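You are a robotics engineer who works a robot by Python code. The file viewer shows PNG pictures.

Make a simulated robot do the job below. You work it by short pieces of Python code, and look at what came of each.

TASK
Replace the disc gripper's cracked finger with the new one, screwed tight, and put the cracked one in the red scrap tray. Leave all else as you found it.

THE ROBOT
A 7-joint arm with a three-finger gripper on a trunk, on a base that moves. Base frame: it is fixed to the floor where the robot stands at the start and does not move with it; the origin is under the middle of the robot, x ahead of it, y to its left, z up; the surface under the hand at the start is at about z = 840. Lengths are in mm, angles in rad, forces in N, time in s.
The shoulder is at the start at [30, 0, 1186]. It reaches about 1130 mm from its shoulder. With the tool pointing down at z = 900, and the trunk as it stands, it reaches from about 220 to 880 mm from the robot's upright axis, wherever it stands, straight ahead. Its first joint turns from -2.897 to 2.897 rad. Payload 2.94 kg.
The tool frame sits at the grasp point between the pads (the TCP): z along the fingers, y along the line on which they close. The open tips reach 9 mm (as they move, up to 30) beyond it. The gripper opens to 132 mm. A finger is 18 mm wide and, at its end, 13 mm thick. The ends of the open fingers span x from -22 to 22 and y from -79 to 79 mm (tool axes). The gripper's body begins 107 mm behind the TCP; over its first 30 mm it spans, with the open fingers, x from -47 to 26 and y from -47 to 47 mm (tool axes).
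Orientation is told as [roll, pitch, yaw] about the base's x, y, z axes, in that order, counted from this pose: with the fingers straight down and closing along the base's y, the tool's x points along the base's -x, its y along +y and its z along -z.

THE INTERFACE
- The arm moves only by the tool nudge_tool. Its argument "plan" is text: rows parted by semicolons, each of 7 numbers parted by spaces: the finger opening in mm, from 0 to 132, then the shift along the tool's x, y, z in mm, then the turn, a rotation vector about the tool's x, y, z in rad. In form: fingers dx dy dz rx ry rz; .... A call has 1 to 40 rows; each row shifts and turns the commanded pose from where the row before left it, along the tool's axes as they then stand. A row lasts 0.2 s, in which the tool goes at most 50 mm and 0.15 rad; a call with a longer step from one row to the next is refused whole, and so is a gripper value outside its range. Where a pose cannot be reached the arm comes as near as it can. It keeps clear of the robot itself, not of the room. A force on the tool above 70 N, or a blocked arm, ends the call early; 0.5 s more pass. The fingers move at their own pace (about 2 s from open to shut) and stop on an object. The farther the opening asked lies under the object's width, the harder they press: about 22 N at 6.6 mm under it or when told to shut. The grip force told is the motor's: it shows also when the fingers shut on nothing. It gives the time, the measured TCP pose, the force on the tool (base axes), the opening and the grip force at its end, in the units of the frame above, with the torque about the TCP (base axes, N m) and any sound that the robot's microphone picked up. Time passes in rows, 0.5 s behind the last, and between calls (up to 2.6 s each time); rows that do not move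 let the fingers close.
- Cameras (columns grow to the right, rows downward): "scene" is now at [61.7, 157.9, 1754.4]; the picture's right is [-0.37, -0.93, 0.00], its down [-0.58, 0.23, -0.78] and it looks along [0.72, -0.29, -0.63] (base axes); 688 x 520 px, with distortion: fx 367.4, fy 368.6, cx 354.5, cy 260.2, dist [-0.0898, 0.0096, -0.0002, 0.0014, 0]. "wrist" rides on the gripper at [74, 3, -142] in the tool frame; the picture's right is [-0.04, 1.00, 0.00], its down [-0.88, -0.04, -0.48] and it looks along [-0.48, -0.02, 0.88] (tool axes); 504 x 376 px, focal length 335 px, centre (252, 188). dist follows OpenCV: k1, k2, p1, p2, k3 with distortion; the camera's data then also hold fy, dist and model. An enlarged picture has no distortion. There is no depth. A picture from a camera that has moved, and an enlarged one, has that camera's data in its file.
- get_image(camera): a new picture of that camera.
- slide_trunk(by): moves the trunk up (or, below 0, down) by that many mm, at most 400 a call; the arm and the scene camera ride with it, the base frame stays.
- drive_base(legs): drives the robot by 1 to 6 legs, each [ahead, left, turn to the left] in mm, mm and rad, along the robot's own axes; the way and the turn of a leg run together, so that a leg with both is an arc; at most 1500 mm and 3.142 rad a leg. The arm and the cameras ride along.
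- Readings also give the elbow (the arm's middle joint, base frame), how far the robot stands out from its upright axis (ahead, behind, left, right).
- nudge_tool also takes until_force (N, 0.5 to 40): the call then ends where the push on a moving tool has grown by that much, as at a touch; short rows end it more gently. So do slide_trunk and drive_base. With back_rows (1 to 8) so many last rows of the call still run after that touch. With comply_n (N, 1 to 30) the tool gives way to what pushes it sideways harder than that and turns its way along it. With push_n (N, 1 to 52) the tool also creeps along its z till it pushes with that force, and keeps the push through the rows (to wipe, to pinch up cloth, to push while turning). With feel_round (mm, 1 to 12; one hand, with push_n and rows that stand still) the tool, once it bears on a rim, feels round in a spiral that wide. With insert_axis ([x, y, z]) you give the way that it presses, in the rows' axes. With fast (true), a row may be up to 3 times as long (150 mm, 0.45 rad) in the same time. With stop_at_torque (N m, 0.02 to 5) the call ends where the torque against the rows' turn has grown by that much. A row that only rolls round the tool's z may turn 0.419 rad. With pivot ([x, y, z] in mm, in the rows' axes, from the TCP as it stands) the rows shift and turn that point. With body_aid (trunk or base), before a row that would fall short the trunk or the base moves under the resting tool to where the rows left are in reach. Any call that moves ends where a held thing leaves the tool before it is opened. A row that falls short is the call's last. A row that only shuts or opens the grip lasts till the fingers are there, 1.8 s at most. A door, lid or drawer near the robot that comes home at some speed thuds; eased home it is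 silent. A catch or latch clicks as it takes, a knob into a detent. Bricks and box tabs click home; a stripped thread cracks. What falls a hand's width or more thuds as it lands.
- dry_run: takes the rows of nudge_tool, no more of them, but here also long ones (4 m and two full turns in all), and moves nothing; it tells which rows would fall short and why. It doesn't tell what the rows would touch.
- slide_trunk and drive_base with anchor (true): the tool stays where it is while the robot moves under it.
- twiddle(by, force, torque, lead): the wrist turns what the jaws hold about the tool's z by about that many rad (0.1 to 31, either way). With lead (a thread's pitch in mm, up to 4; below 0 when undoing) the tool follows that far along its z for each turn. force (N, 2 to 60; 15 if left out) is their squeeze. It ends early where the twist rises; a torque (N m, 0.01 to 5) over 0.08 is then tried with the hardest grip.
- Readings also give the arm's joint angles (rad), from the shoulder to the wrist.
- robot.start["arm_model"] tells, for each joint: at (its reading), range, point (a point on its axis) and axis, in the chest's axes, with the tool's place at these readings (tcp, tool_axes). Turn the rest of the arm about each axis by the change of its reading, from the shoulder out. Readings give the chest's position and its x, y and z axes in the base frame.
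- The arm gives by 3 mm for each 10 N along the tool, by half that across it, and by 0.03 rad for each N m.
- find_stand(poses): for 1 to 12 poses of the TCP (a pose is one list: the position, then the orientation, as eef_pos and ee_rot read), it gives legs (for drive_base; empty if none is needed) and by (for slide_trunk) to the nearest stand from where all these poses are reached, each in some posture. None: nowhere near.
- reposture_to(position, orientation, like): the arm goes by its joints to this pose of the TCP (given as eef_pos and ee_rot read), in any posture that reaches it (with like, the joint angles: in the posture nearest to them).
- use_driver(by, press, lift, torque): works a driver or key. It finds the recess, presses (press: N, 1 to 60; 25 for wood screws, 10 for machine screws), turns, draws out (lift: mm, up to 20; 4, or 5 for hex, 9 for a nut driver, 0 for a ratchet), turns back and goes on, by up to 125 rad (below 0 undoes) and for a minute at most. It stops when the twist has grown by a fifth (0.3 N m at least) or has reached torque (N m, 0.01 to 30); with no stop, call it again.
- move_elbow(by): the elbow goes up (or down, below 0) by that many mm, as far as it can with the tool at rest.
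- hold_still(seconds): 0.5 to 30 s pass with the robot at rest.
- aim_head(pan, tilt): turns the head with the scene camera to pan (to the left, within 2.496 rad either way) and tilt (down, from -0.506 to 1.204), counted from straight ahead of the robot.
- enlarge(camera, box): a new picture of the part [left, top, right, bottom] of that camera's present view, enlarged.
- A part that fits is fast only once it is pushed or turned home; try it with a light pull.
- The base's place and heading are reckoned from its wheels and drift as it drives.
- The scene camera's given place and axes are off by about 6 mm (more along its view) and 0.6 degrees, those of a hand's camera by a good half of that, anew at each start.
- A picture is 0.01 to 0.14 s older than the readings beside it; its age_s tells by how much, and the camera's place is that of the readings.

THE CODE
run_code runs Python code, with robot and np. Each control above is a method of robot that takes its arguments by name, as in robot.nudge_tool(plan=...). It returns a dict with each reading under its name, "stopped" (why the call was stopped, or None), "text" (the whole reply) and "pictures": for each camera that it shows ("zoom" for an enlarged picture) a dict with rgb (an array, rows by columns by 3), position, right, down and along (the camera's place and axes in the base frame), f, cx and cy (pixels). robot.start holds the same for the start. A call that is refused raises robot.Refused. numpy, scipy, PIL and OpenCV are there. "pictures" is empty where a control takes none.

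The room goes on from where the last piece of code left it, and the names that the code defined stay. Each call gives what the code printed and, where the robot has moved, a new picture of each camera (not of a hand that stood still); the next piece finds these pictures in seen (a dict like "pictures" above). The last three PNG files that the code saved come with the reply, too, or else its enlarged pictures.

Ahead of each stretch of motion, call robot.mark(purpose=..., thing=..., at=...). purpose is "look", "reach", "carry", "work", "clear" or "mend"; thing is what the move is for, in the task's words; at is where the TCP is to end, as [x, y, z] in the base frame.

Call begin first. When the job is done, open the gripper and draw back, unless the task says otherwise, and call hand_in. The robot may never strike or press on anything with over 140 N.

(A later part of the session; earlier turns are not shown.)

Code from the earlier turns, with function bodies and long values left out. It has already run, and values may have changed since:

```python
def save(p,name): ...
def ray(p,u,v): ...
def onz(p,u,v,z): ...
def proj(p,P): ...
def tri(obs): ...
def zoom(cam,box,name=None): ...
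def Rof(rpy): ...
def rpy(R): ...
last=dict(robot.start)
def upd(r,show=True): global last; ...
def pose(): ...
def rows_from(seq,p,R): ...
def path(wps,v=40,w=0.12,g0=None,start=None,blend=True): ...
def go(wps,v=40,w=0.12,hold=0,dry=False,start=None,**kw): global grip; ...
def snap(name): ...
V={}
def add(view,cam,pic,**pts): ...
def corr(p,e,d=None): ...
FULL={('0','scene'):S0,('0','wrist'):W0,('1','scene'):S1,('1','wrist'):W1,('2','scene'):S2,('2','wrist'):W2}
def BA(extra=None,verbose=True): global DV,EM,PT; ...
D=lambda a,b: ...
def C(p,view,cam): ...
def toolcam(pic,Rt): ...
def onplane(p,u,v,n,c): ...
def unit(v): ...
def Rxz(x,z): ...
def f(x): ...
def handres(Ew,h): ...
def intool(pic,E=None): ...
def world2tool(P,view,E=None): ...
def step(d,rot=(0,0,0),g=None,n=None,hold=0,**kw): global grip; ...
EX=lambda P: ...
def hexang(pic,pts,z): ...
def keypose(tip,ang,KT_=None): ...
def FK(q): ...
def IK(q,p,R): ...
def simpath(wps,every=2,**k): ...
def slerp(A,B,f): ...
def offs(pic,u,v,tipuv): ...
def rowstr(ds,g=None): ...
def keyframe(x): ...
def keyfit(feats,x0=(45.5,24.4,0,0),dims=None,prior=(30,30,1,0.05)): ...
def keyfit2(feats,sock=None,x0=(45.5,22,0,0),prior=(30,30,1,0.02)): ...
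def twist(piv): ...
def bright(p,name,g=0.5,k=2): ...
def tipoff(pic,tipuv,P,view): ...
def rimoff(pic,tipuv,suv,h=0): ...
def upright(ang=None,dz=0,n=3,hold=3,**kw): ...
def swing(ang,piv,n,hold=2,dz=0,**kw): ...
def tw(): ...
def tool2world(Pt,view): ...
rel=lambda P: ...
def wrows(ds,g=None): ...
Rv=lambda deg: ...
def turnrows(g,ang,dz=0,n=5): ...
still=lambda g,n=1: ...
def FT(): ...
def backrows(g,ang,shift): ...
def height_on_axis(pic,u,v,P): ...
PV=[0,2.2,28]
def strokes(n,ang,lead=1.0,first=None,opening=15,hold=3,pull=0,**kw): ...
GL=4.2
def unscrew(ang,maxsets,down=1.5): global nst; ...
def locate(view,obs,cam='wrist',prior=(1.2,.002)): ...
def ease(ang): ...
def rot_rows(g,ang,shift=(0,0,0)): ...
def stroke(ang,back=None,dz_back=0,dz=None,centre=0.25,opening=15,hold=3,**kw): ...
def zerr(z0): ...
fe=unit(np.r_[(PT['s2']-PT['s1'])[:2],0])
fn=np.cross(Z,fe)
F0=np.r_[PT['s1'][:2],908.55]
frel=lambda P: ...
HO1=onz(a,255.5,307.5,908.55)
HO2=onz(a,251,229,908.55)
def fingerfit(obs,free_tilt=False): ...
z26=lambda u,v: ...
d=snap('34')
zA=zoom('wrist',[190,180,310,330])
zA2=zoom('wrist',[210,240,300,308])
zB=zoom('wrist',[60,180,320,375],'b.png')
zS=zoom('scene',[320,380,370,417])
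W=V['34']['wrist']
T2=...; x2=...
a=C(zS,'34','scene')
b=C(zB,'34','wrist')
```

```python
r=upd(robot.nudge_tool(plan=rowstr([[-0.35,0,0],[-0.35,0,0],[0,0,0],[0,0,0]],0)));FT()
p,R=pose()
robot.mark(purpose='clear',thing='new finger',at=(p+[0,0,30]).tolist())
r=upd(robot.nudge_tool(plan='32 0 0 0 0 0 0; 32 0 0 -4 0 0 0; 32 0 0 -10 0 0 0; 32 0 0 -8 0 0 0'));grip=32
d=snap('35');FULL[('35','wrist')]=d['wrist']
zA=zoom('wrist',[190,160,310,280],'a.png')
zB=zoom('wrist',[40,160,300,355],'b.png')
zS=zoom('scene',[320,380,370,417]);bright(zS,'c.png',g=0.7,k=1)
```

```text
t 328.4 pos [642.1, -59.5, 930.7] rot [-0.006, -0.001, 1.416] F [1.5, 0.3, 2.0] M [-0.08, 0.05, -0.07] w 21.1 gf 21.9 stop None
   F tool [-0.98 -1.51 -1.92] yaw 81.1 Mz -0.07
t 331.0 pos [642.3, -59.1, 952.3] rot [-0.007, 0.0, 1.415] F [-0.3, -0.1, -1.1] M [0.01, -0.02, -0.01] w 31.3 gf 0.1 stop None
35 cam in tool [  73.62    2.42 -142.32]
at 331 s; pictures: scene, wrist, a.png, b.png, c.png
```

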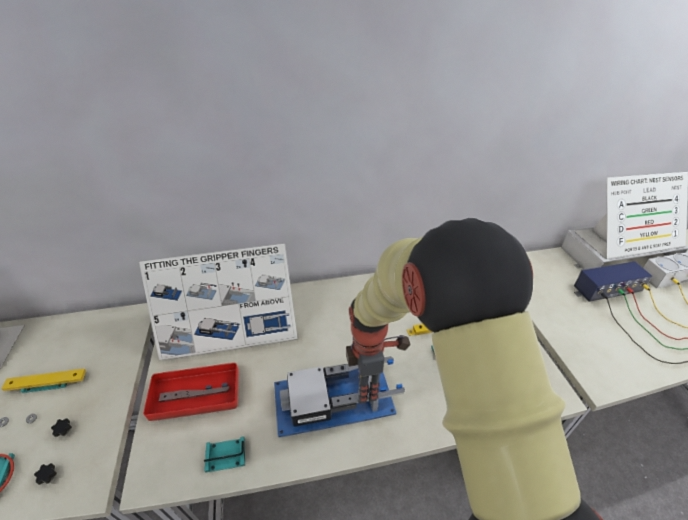

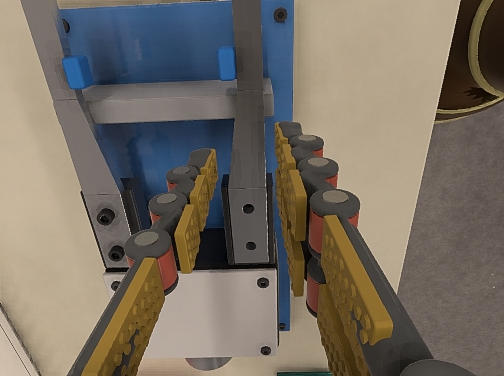

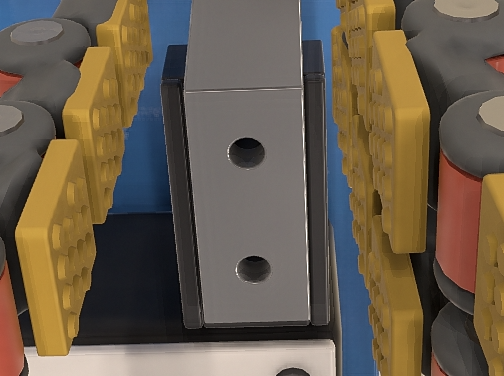

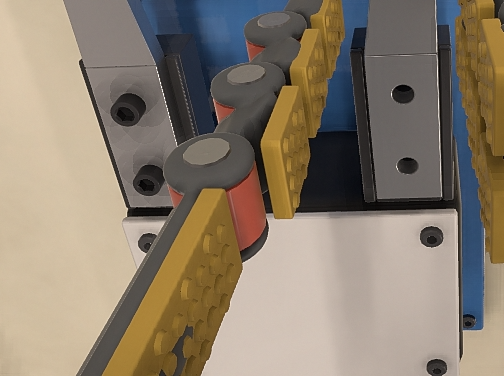

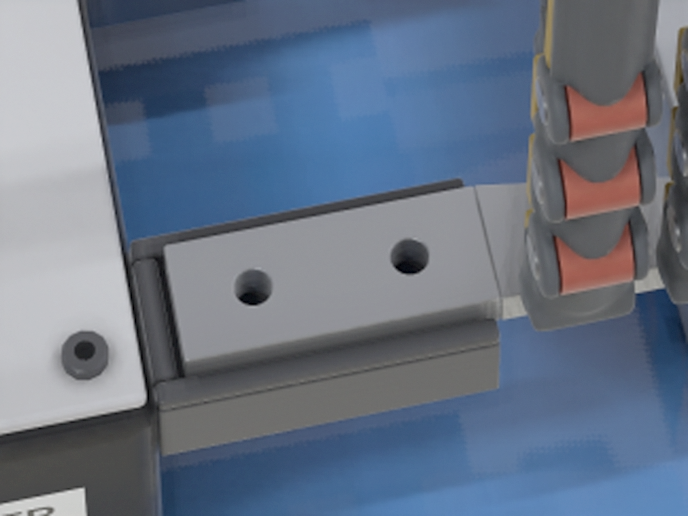

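```python
W=V['35']['wrist']
locate('35',[('f2',zB,125,114),('f1',zB,147,186),('c2',zB,431,238),('c1',zB,437,368),('c3',zB,146,245),('p1',W,280.5,15.5)],prior=(3,.004))
locate('35',[('c2',zS,85,350.5)],cam='scene',prior=(3,.001))
a=C(zS,'35','scene');b=C(zA,'35','wrist')
for n,u,v in [('h1',(253,287),(253.5,269)),('h2',(409.5,256.5),(246.5,153))]:
    P,e=tri([(a,*u),(b,*v)]);print(n,frel(P),e,frel(onz(b,*v,908.55)),frel(onz(a,*u,908.55)))
```

```text
view 35 [-0.13 -0.88 -0.64] [ 0.06  0.25 -0.05] res [-0.15  0.19 -1.06 -0.74  0.18 -0.37 -2.25  1.14  3.24  0.7  -0.2  -1.29]
view 35 [-1.1  -0.16 -0.58] [-0.    0.01 -0.  ] res [0.03 0.05]
h1 [ 0.68 -0.46 -0.43] [0.15, 0.15] [ 0.91 -0.36  0.  ] [ 0.71 -0.85  0.  ]
h2 [30.61 -0.53 -0.44] [0.19, 0.19] [30.73 -0.4   0.  ] [30.65 -0.97  0.  ]
at 331 s; pictures: none, as the robot has not moved
```

```python
p,R=pose();Q=Rv(81)
tgt=np.array([825.0,-372.5,899.])
robot.mark(purpose='reach',thing='inner screw',at=(tgt-[0,0,13]).tolist())
r=go([(p+[12,-25,22],R,16),(tgt+[-18,30,42],Q,16),(tgt+[0,0,10],Q,16),(tgt,Q,16)])
d=snap('36');FULL[('36','wrist')]=d['wrist']
zB=zoom('wrist',[200,20,420,185],'b.png')
zA=zoom('wrist',[200,115,290,183],'a.png')
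```

```text
t 334.7 pos [824.1, -373.4, 901.0] rot [-0.002, 0.001, 1.415] F [0.7, 0.3, 0.3] M [0.03, 0.02, -0.01] w 15.2 gf 0.0 stop None
36 cam in tool [  72.99    2.75 -141.93]
at 335 s; pictures: scene, wrist, b.png, a.png
```

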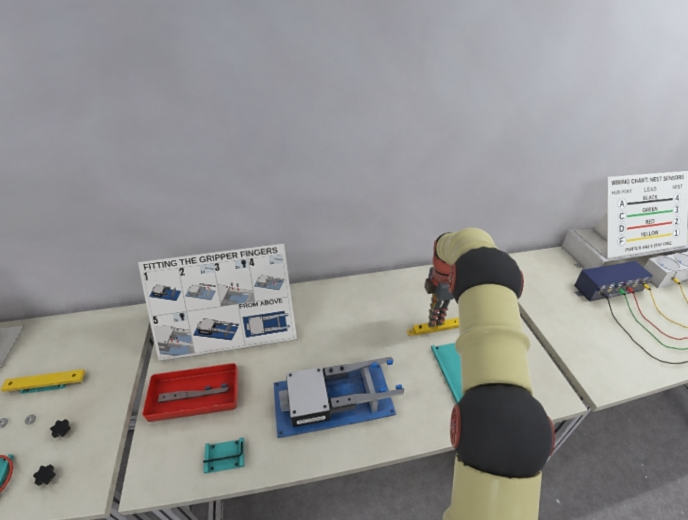

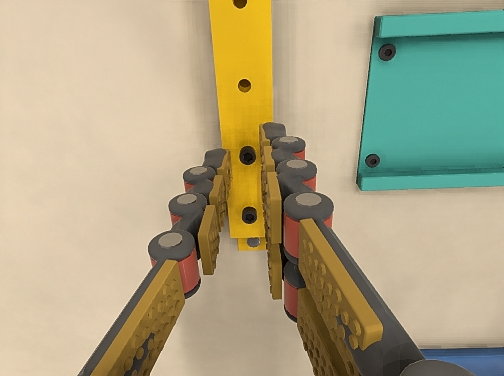

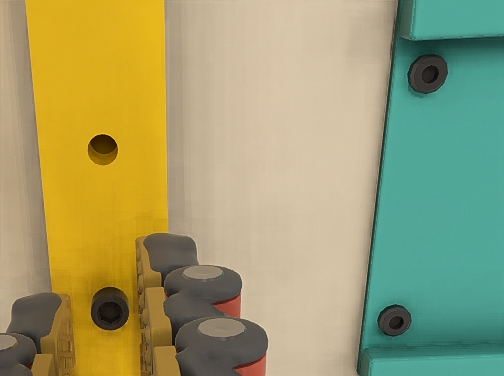

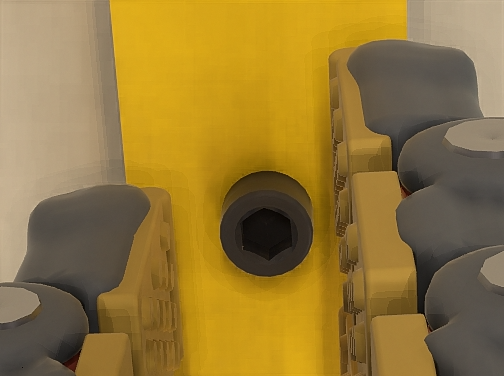

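```python
locate('36',[('h3',zB,103,150),('rk1',zB,396,321),('rk2',zB,429,74)],prior=(3,.004))
zs=world2tool(PT['h2'],'36')[2];top=onplane(intool(zA),266.5,234,[0,0,1],zs-6);print(zs,top,world2tool(PT['h2'],'36'))
dz=top[2]-25.3;dx=top[0];dy=top[1]-1.4
r=upd(robot.nudge_tool(plan=rowstr([[dx*0.6,dy*0.6,dz*0.35],[dx*0.3,dy*0.3,dz*0.4],[0,0,dz*0.25-1.2],[0,0,0.6],[0,0,0.6]],16),until_force=3))
zA=zoom('wrist',[200,115,290,183],'a.png')
```

```text
view 36 [ 0.29 -2.2  -0.67] [ 0.06  0.05 -0.13] res [-0.21 -0.62  0.56 -0.03 -0.28  0.62]
47.161163056842156 [-1.59  0.49 41.16] [-2.66  0.76 47.16]
t 336.4 pos [824.8, -372.0, 885.0] rot [0.0, -0.001, 1.415] F [-0.1, -0.2, 0.0] M [0.02, 0.02, 0.04] w 15.2 gf 0.1 stop stopped in row 5: the force on the tool changed by as much as was asked; the commanded pose now lies on the row's line, as far along as the tool got
at 336 s; pictures: scene, wrist, a.png
```

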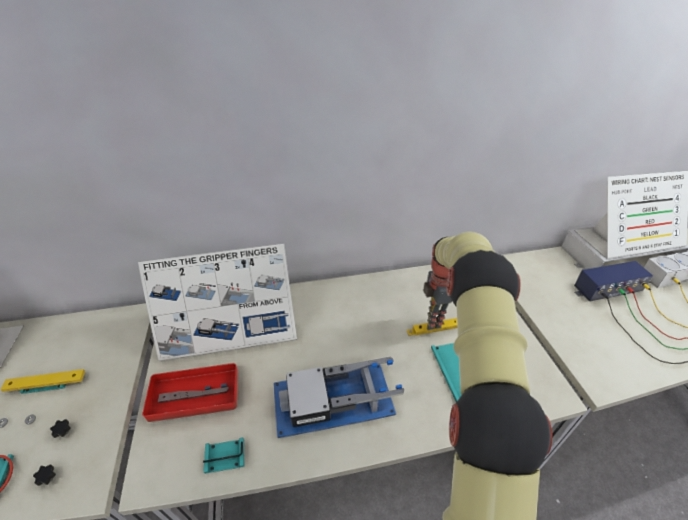

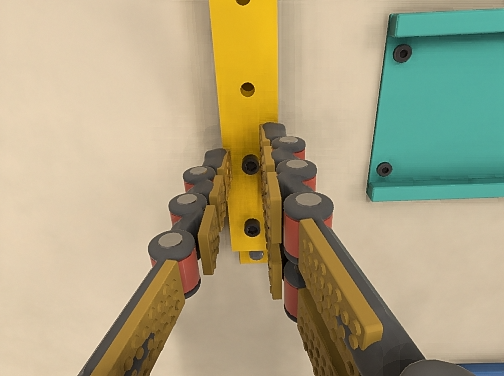

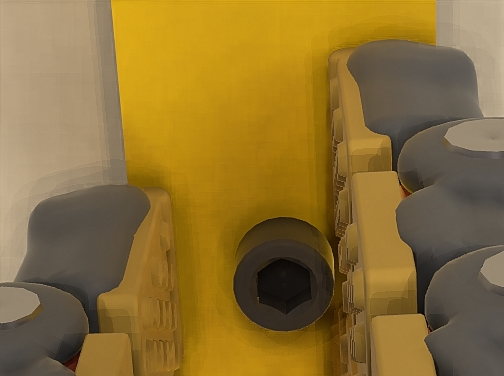

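```python
r=upd(robot.nudge_tool(plan=rowstr([[0,0,-0.4],[0,0,0],[0,0,0],[0,0,0],[0,0,0]],GL)));grip=GL
zA=zoom('wrist',[200,115,290,183],'a.png')
assert 4.8<last['grip_width']<7.5
robot.mark(purpose='carry',thing='inner screw',at=[655.3,11.3,943])
r=upd(robot.nudge_tool(plan=rowstr([[0,0,-3],[0,0,-6],[0,0,-9],[0,0,-8]],GL)))
zC=zoom('wrist',[230,135,270,175]);bright(zC,'b.png',g=0.5,k=1)
```

```text
t 338.1 pos [824.6, -372.0, 885.2] rot [0.0, -0.001, 1.415] F [1.3, -0.1, 1.2] M [0.02, 0.01, 0.0] w 5.6 gf 5.5 stop None
t 339.4 pos [826.6, -372.3, 910.8] rot [0.0, -0.001, 1.415] F [0.9, 0.4, -0.5] M [0.02, 0.05, 0.03] w 5.6 gf 4.4 stop None
at 339 s; pictures: scene, wrist, a.png, b.png
```

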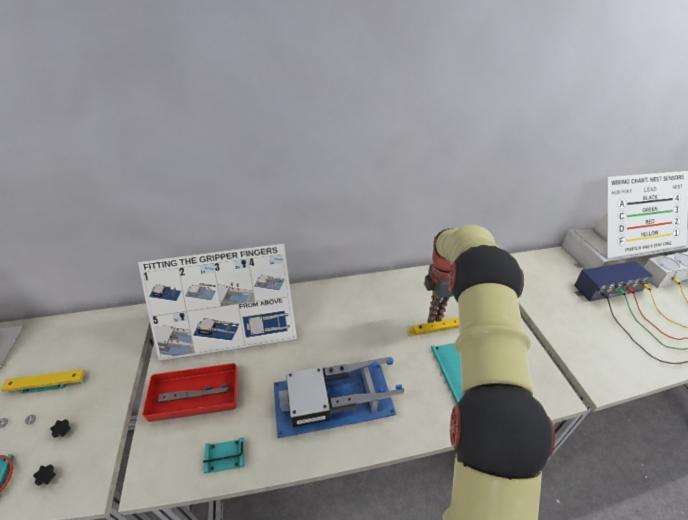

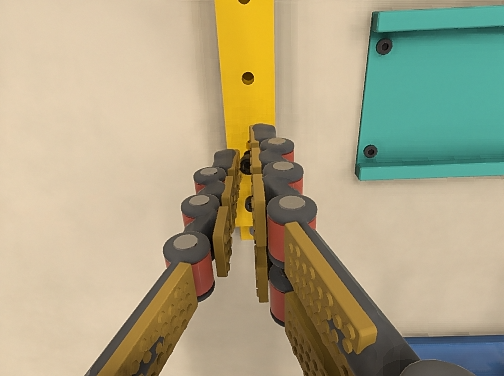

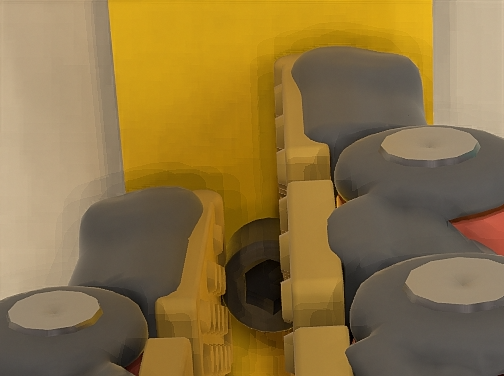

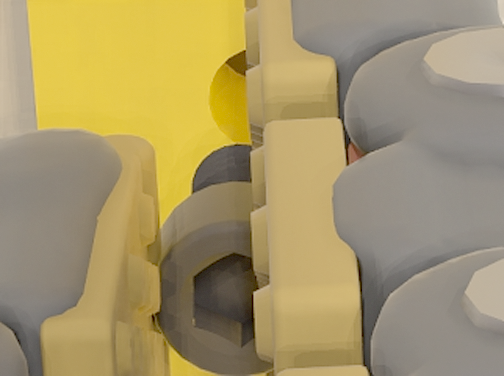

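```python
p,R=pose();Q=Rv(158)
q=np.array([655.2,11.0,954.])
r=go([(p+[-20,45,55],slerp(R,Q,0.1),GL),(q+[18,-35,30],slerp(R,Q,0.85),GL),(q+[0,0,12],Q,GL),(q,Q,GL)],v=33)
d=snap('37');FULL[('37','wrist')]=d['wrist']
zB=zoom('wrist',[40,0,330,230],'b.png')
zC=zoom('wrist',[225,125,275,175]);bright(zC,'a.png',g=0.5,k=2)
zS=zoom('scene',[320,380,360,410]);bright(zS,'c.png',g=0.7,k=1)
```

```text
t 344.0 pos [653.9, 10.7, 954.0] rot [0.0, 0.003, 2.757] F [-0.2, -0.1, 0.7] M [0.03, -0.01, 0.0] w 5.6 gf 4.7 stop None
37 cam in tool [  76.4     2.47 -141.37]
at 344 s; pictures: scene, wrist, b.png, a.png, c.png
```

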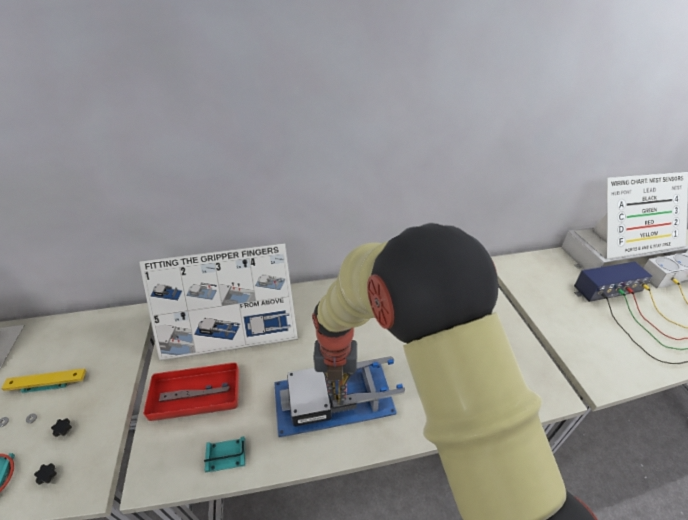

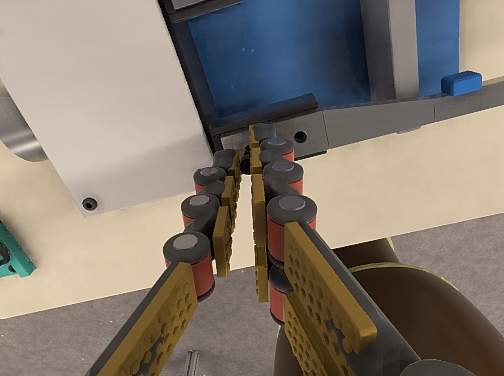

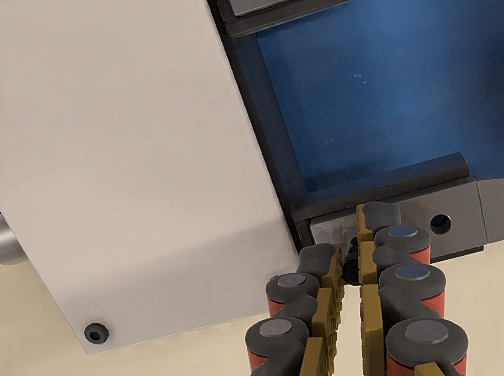

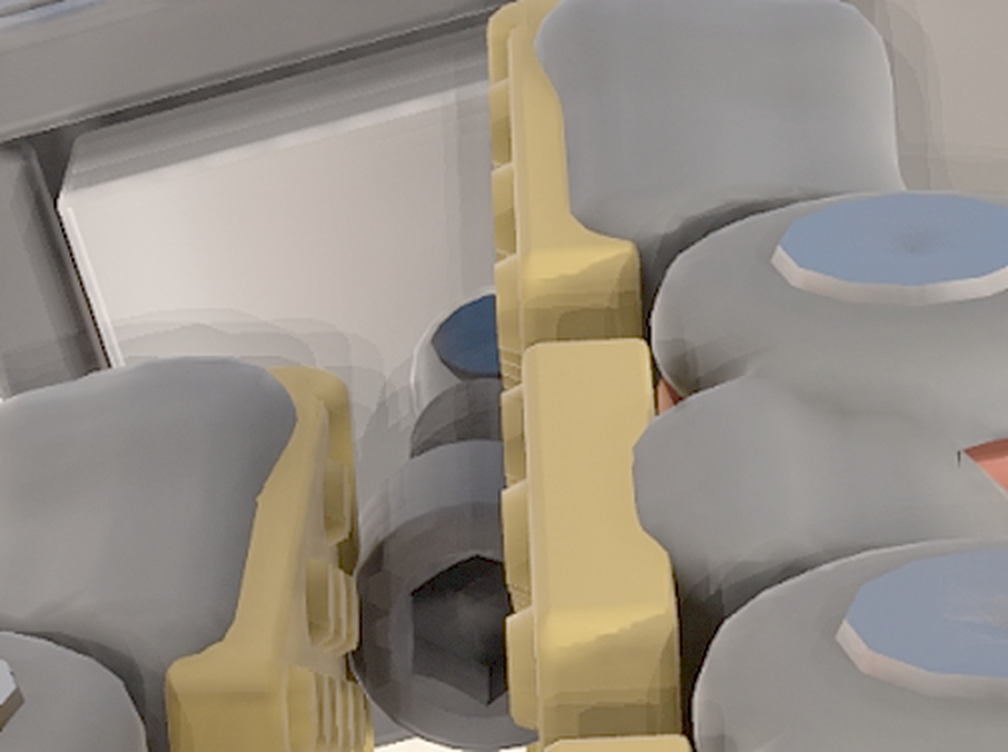

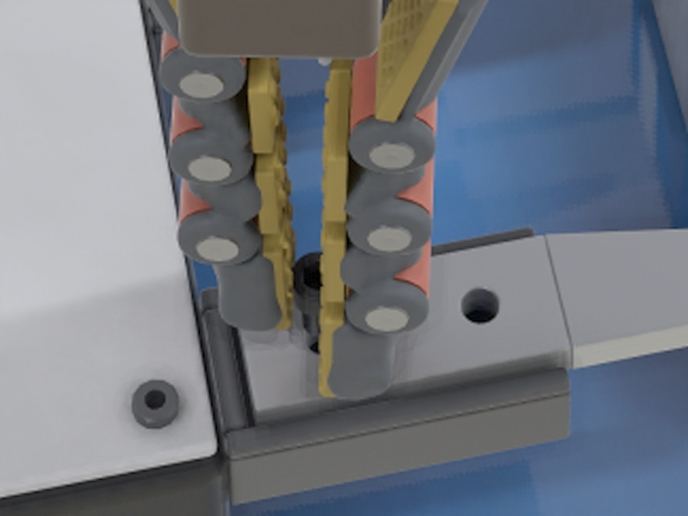

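```python
NH1=F0+0.75*fe-0.45*fn;NH2=NH1+30*fe
locate('37',[('c1',zB,95,335),(NH2,zB,441,224)],prior=(2,.003))
ht=world2tool(NH1,'37');print('hole in tool',ht)
t=intool(zC)
top=onplane(t,484/2,628/2,[1,0,0],0);print('head top',top)
tip=onplane(t,489/2,449/2,[0,0,1],top[2]+18);print('tip',tip,'offset',ht-tip)
print('hole seen',onplane(t,497/2,364/2,[0,0,1],ht[2])-tip)
```

```text
view 37 [-2.71  1.71 -1.14] [-0.03  0.06 -0.1 ] res [ 0.07 -0.38 -0.09  0.47]
hole in tool [ 0.49  2.18 46.35]
head top [ 0.    1.49 24.59]
tip [-0.68  1.31 42.59] offset [1.17 0.88 3.76]
hole seen [1.99 0.35 3.76]
at 344 s; pictures: none, as the robot has not moved
```

```python
r=step([1.0,0.4,3.2],n=2)
zC=zoom('wrist',[225,125,275,175]);bright(zC,'a.png',g=0.5,k=2)
zS=zoom('scene',[326,388,350,406]);bright(zS,'c.png',g=0.6,k=1)
```

```text
t 344.6 pos [654.4, 9.6, 951.0] rot [0.0, 0.003, 2.756] F [0.1, -0.1, 0.0] M [-0.01, 0.03, 0.0] w 5.6 gf 4.4 stop None
at 345 s; pictures: scene, wrist, a.png, c.png
```

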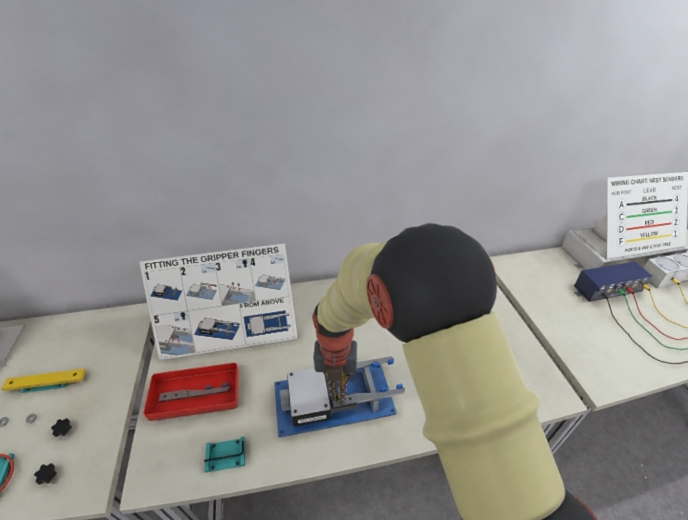

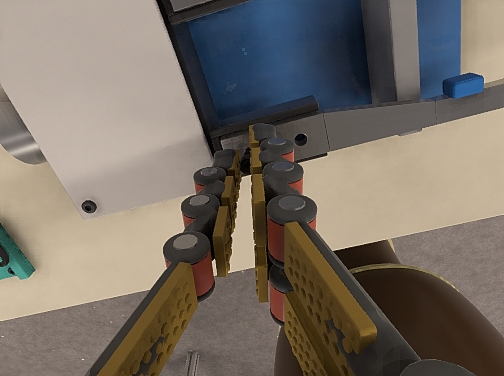

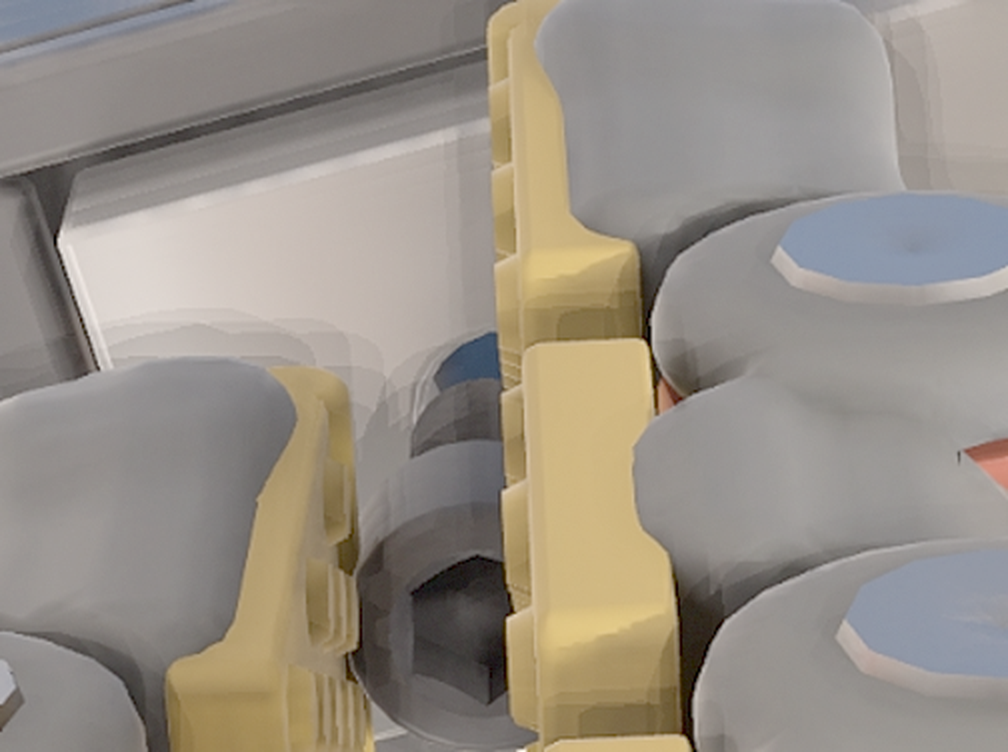

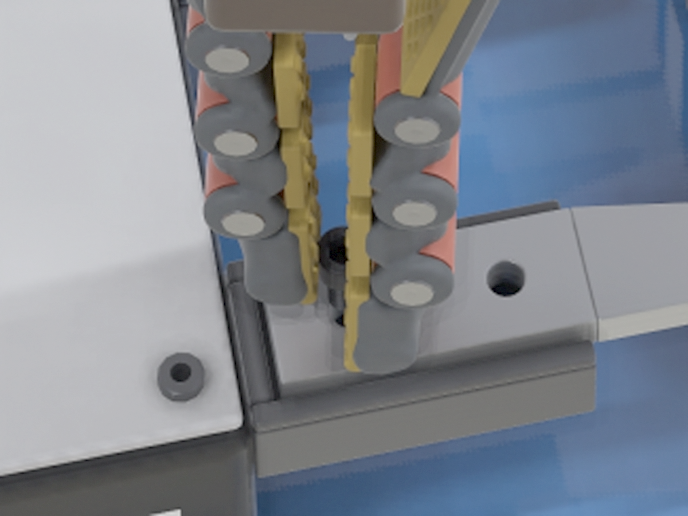

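```python
r=upd(robot.nudge_tool(plan=rowstr([[0.4,0.45,0.5]]+[[0,0,1.0]]*7+[[0,0,0]]*2,GL),until_force=2.5));FT()
zC=zoom('wrist',[225,125,275,175]);bright(zC,'a.png',g=0.5,k=2)
zS=zoom('scene',[326,388,350,406]);bright(zS,'c.png',g=0.6,k=1)
```

```text
t 346.8 pos [654.5, 11.3, 941.5] rot [-0.001, 0.003, 2.756] F [-1.0, 2.1, -0.6] M [0.03, 0.0, -0.02] w 6.1 gf 5.1 stop None
   F tool [-0.43 -1.1   0.11] yaw 157.9 Mz -0.02
at 347 s; pictures: scene, wrist, a.png, c.png
```

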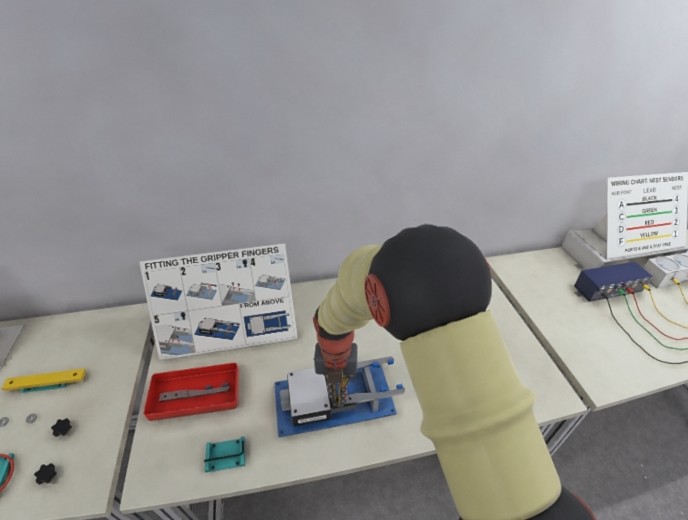

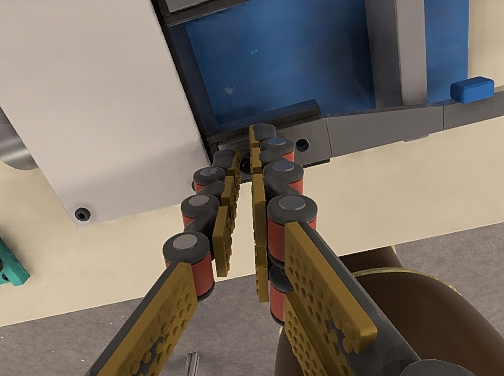

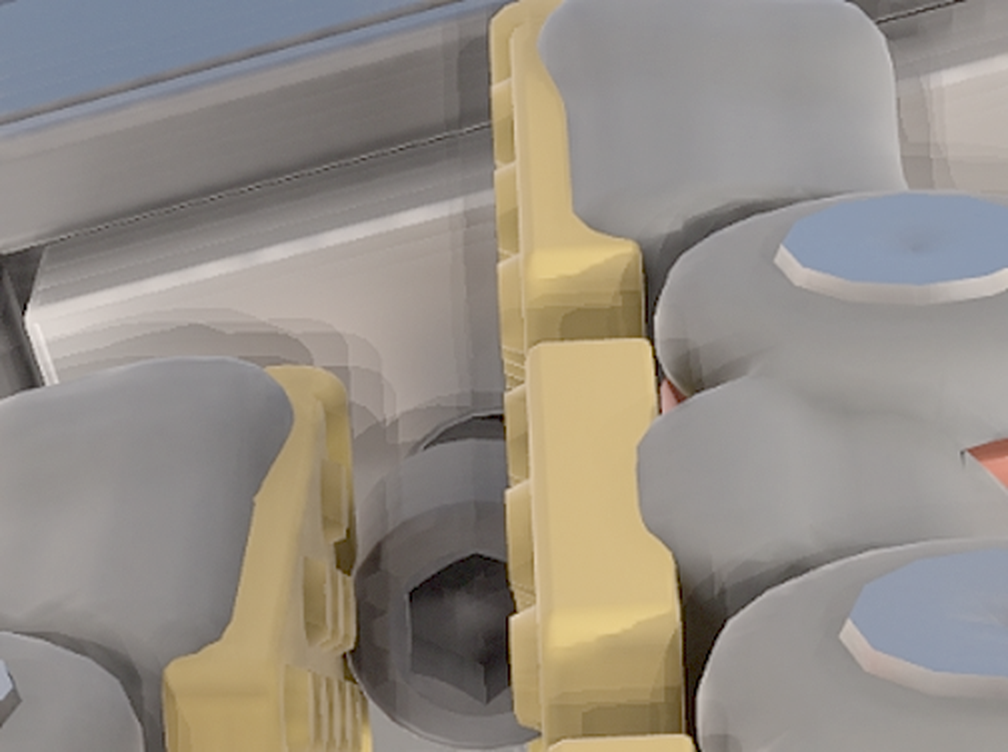

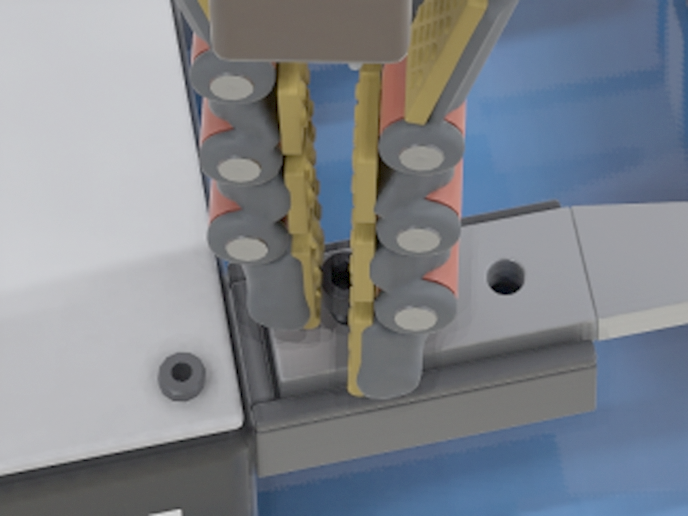

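```python
robot.mark(purpose='work',thing='inner screw',at=[654.5,12,936.8])
r=upd(robot.nudge_tool(plan=rowstr([[-0.15,-0.6,0]]*3+[[0,0,0]]*3,GL)));FT()
zC=zoom('wrist',[205,115,325,205]);bright(zC,'a.png',g=0.5,k=2)
zS=zoom('scene',[326,388,350,406]);bright(zS,'c.png',g=0.6,k=1)
```

```text
t 348.0 pos [654.0, 11.6, 943.2] rot [0.002, 0.003, 2.756] F [0.2, -1.0, 0.9] M [-0.1, 0.02, 0.01] w 5.6 gf 5.0 stop None
   F tool [ 0.04  1.13 -0.06] yaw 157.9 Mz 0.01
at 348 s; pictures: scene, wrist, a.png, c.png
```

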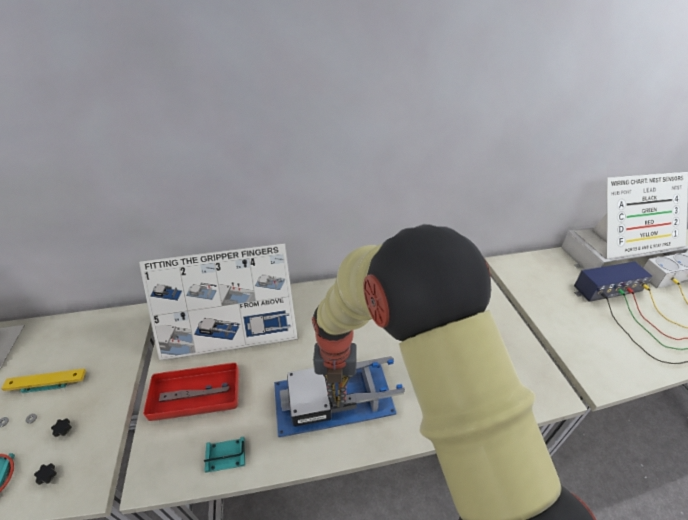

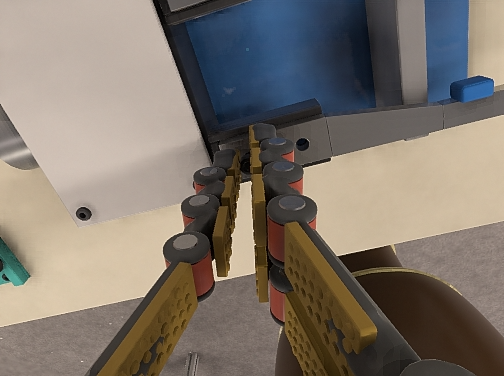

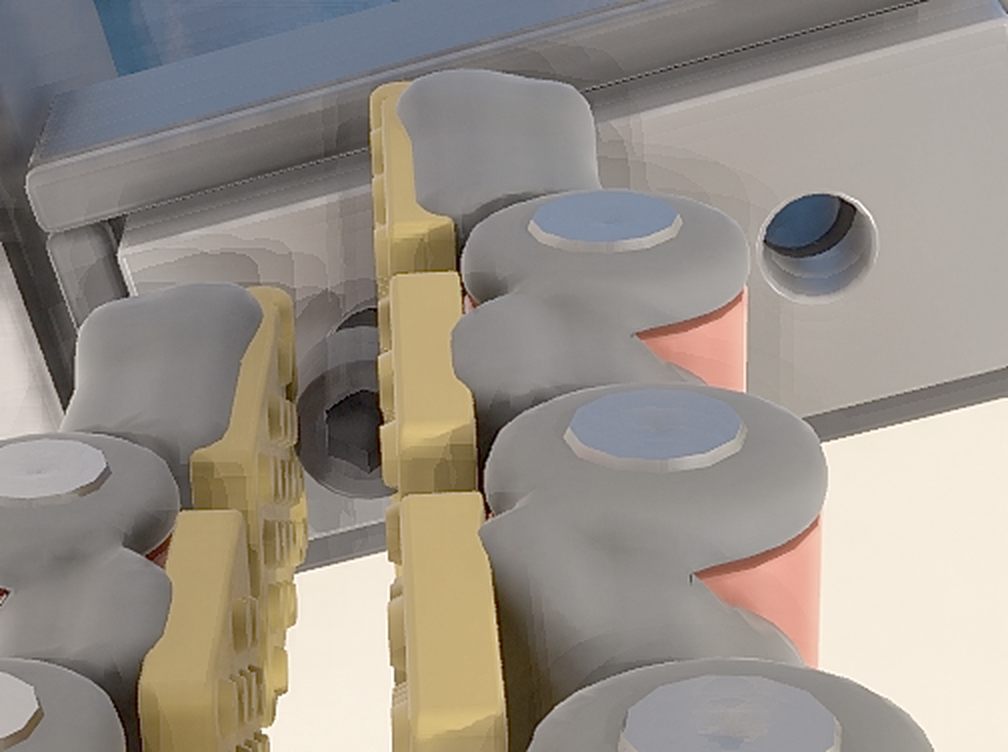

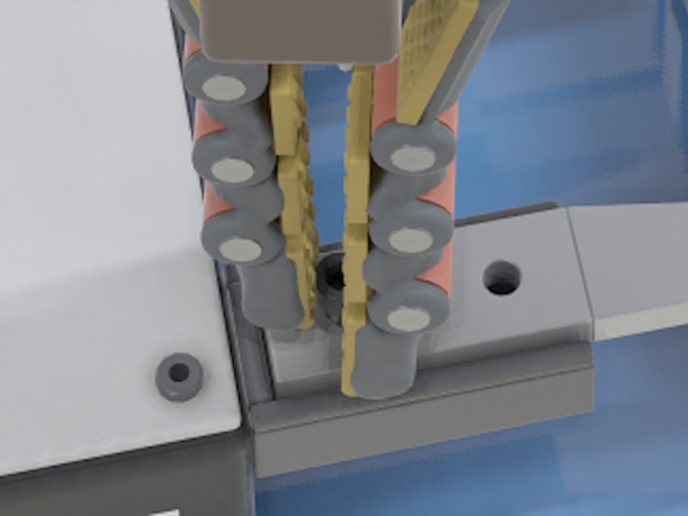

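```python
r=upd(robot.nudge_tool(plan=rowstr([[-0.1,-0.4,0]]*2+[[0,0,0]]+[[0,0,0.7]]*6+[[0,0,0]]*2,GL),until_force=3.5));FT()
zC=zoom('wrist',[205,115,325,205]);bright(zC,'a.png',g=0.5,k=2)
zS=zoom('scene',[326,388,350,406]);bright(zS,'c.png',g=0.6,k=1)
```

```text
t 349.9 pos [654.8, 12.6, 941.5] rot [0.004, 0.003, 2.756] F [-1.8, -3.1, 0.1] M [-0.06, 0.09, -0.01] w 5.6 gf 4.6 stop stopped in row 7: the force on the tool changed by as much as was asked; the commanded pose now lies on the row's line, as far along as the tool got
   F tool [-0.5   3.55 -0.09] yaw 157.9 Mz -0.01
at 350 s; pictures: scene, wrist, a.png, c.png
```

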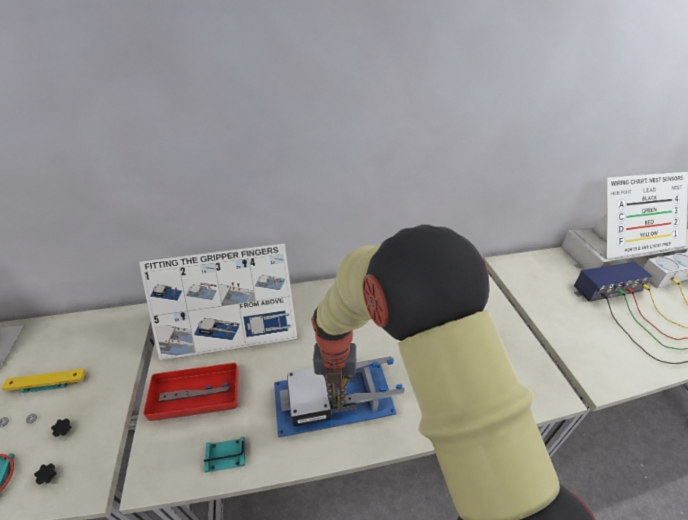

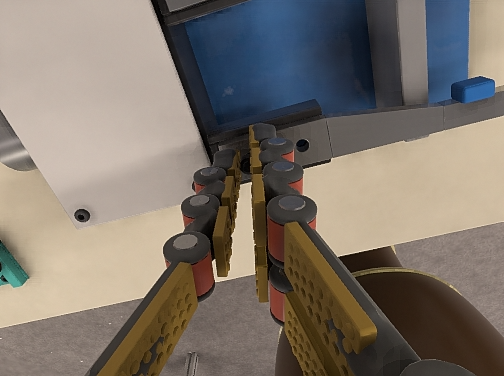

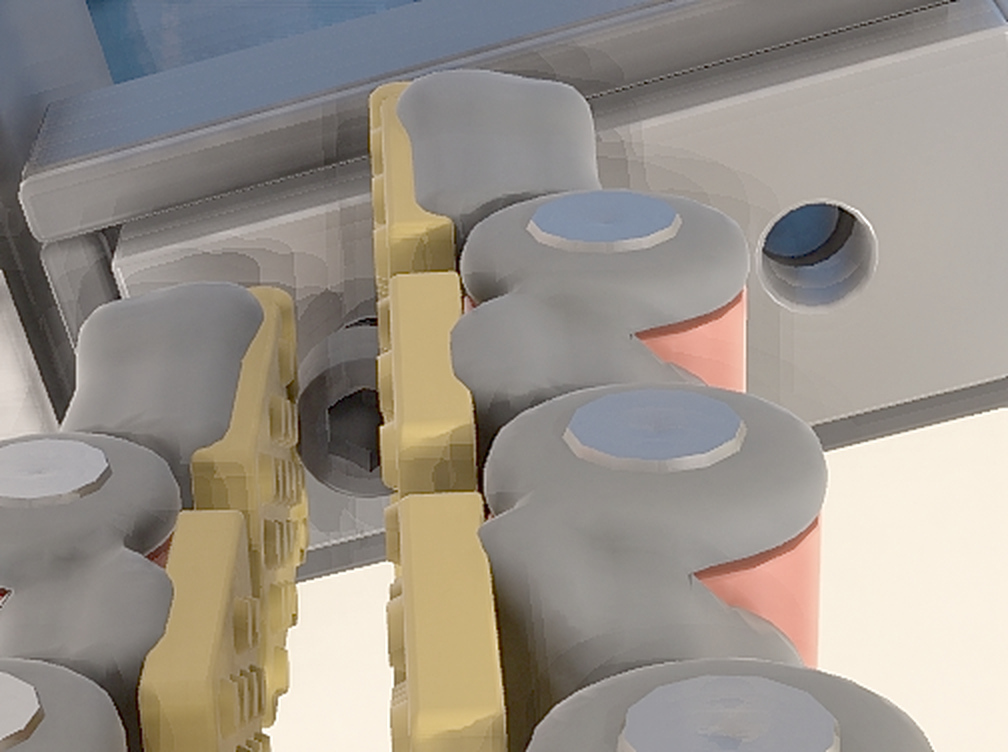

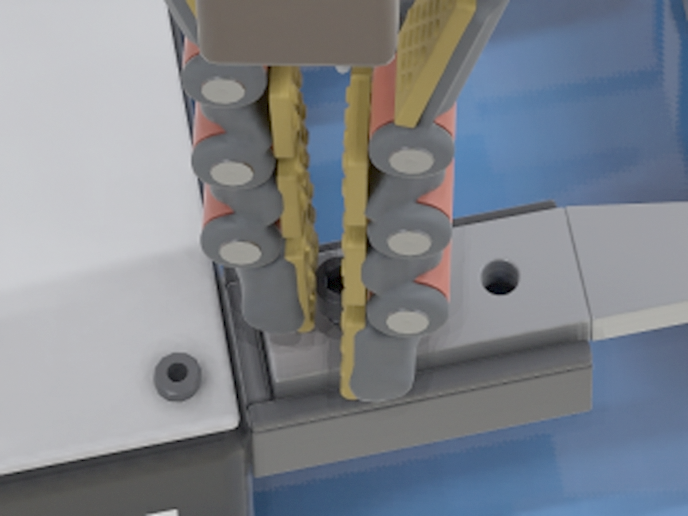

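```python
rows=['%.1f 0 0.5 0.6 0 0 0'%GL,'%.1f 0 0 0.6 0 0 0'%GL]+rot_rows(GL,4.4,[0,0,0.7])+still(GL,3)
r=upd(robot.nudge_tool(plan=';'.join(rows),pivot=PV));FT()
zC=zoom('wrist',[165,115,325,235]);bright(zC,'a.png',g=0.5,k=2)
zS=zoom('scene',[326,388,350,406]);bright(zS,'c.png',g=0.6,k=1)
```

```text
t 353.3 pos [651.7, 10.0, 940.6] rot [0.001, -0.001, -1.642] F [-1.2, -0.7, 3.9] M [-0.08, 0.01, 0.02] w 5.6 gf 4.6 stop None
   F tool [-2.22 -1.38 -3.59] yaw -94.1 Mz 0.02
at 353 s; pictures: scene, wrist, a.png, c.png
```

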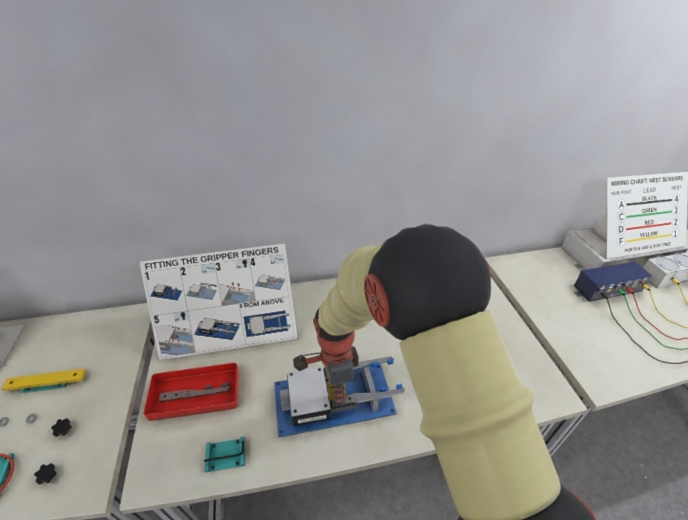

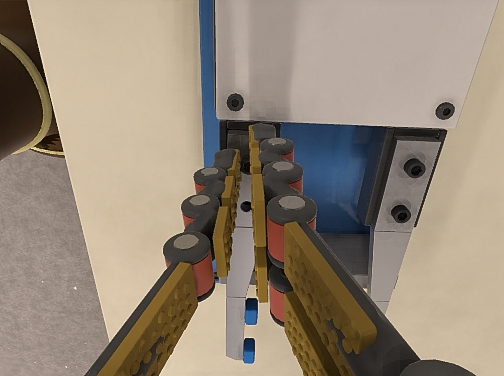

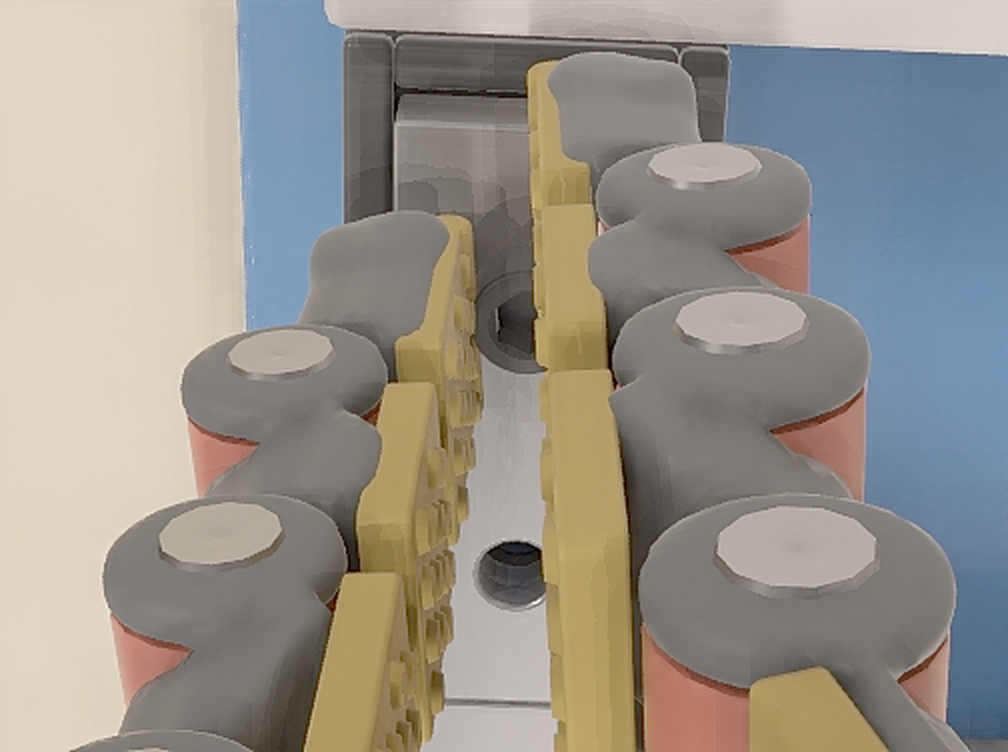

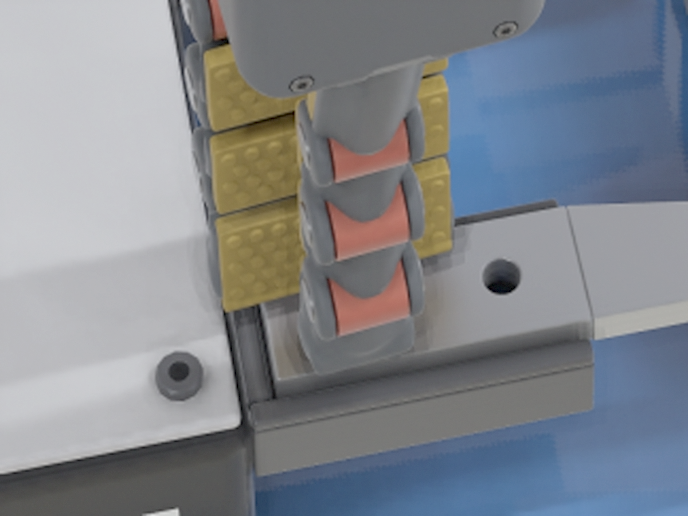

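```python
tin=4.4
r=stroke(4.4,dz_back=-1.6,dz=1.5,centre=0.15);tin+=4.4
z1=last['eef_pos'][2]
r=upd(robot.nudge_tool(plan=rowstr([[0,0,-1.1]]*2+[[0,0,0]]*4,GL)));FT()
zC=zoom('wrist',[200,115,290,183]);bright(zC,'a.png',g=0.5,k=1)
```

```text
t 360.5 pos [652.5, 9.0, 939.7] rot [-0.001, -0.006, -1.645] F [1.3, -0.9, 2.0] M [0.0, -0.04, -0.02] w 5.6 gf 4.2 stop None
   F tool [-0.48  1.89 -1.36] yaw -94.3 Mz -0.02
t 361.8 pos [652.5, 9.0, 940.1] rot [-0.001, -0.006, -1.643] F [2.3, -0.3, -1.4] M [-0.04, -0.01, 0.04] w 5.6 gf 3.6 stop None
   F tool [-0.96  1.7   3.29] yaw -94.1 Mz 0.04
at 362 s; pictures: scene, wrist, a.png
```

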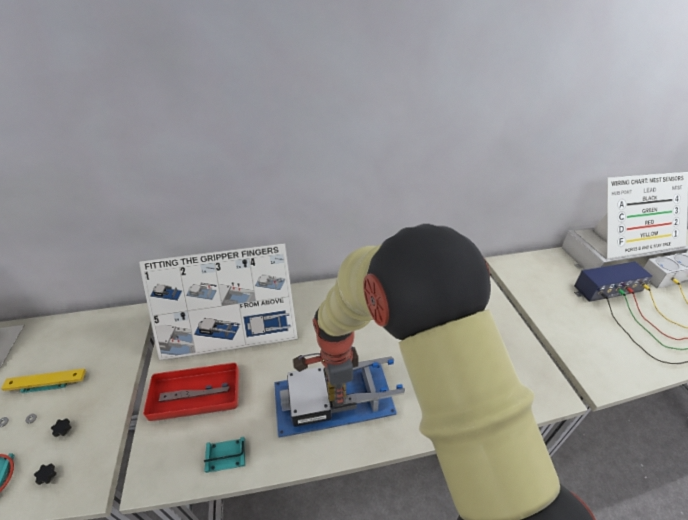

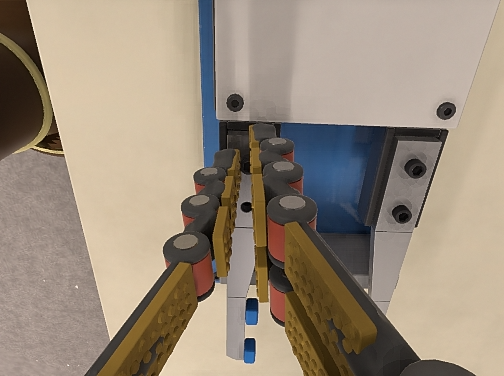

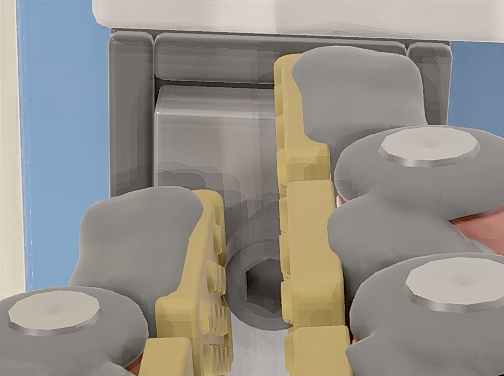

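```python
r=stroke(4.4,dz_back=0.7,dz=0.8,centre=0.15);tin+=4.4
for i in range(2):
    fz=last['mean force'][2]
    r=stroke(4.4,dz_back=float(np.clip(-0.2*fz-0.2,-0.8,0.5)),dz=0.7,centre=0.12);tin+=4.4
print(tin)
zC=zoom('wrist',[200,115,290,183]);bright(zC,'a.png',g=0.5,k=1)
zS=zoom('scene',[326,388,350,406]);bright(zS,'c.png',g=0.6,k=1)
```

```text
t 369.0 pos [652.4, 8.9, 939.6] rot [0.005, -0.001, -1.643] F [1.9, -0.4, 1.7] M [-0.03, -0.07, 0.01] w 5.6 gf 4.4 stop None
   F tool [-0.38  2.75 -1.22] yaw -94.1 Mz 0.01
t 376.4 pos [652.5, 10.2, 938.7] rot [0.003, -0.002, -1.645] F [0.8, -0.6, 2.5] M [-0.03, -0.06, 0.0] w 5.6 gf 4.1 stop None
   F tool [-0.33  1.84 -1.63] yaw -94.3 Mz 0.0
t 383.8 pos [652.3, 9.1, 937.1] rot [0.006, -0.004, -1.649] F [3.3, -2.4, 0.6] M [-0.03, -0.08, -0.02] w 4.8 gf 20.0 stop None
   F tool [-1.51  2.92 -0.98] yaw -94.5 Mz -0.02
22.0
at 384 s; pictures: scene, wrist, a.png, c.png
```

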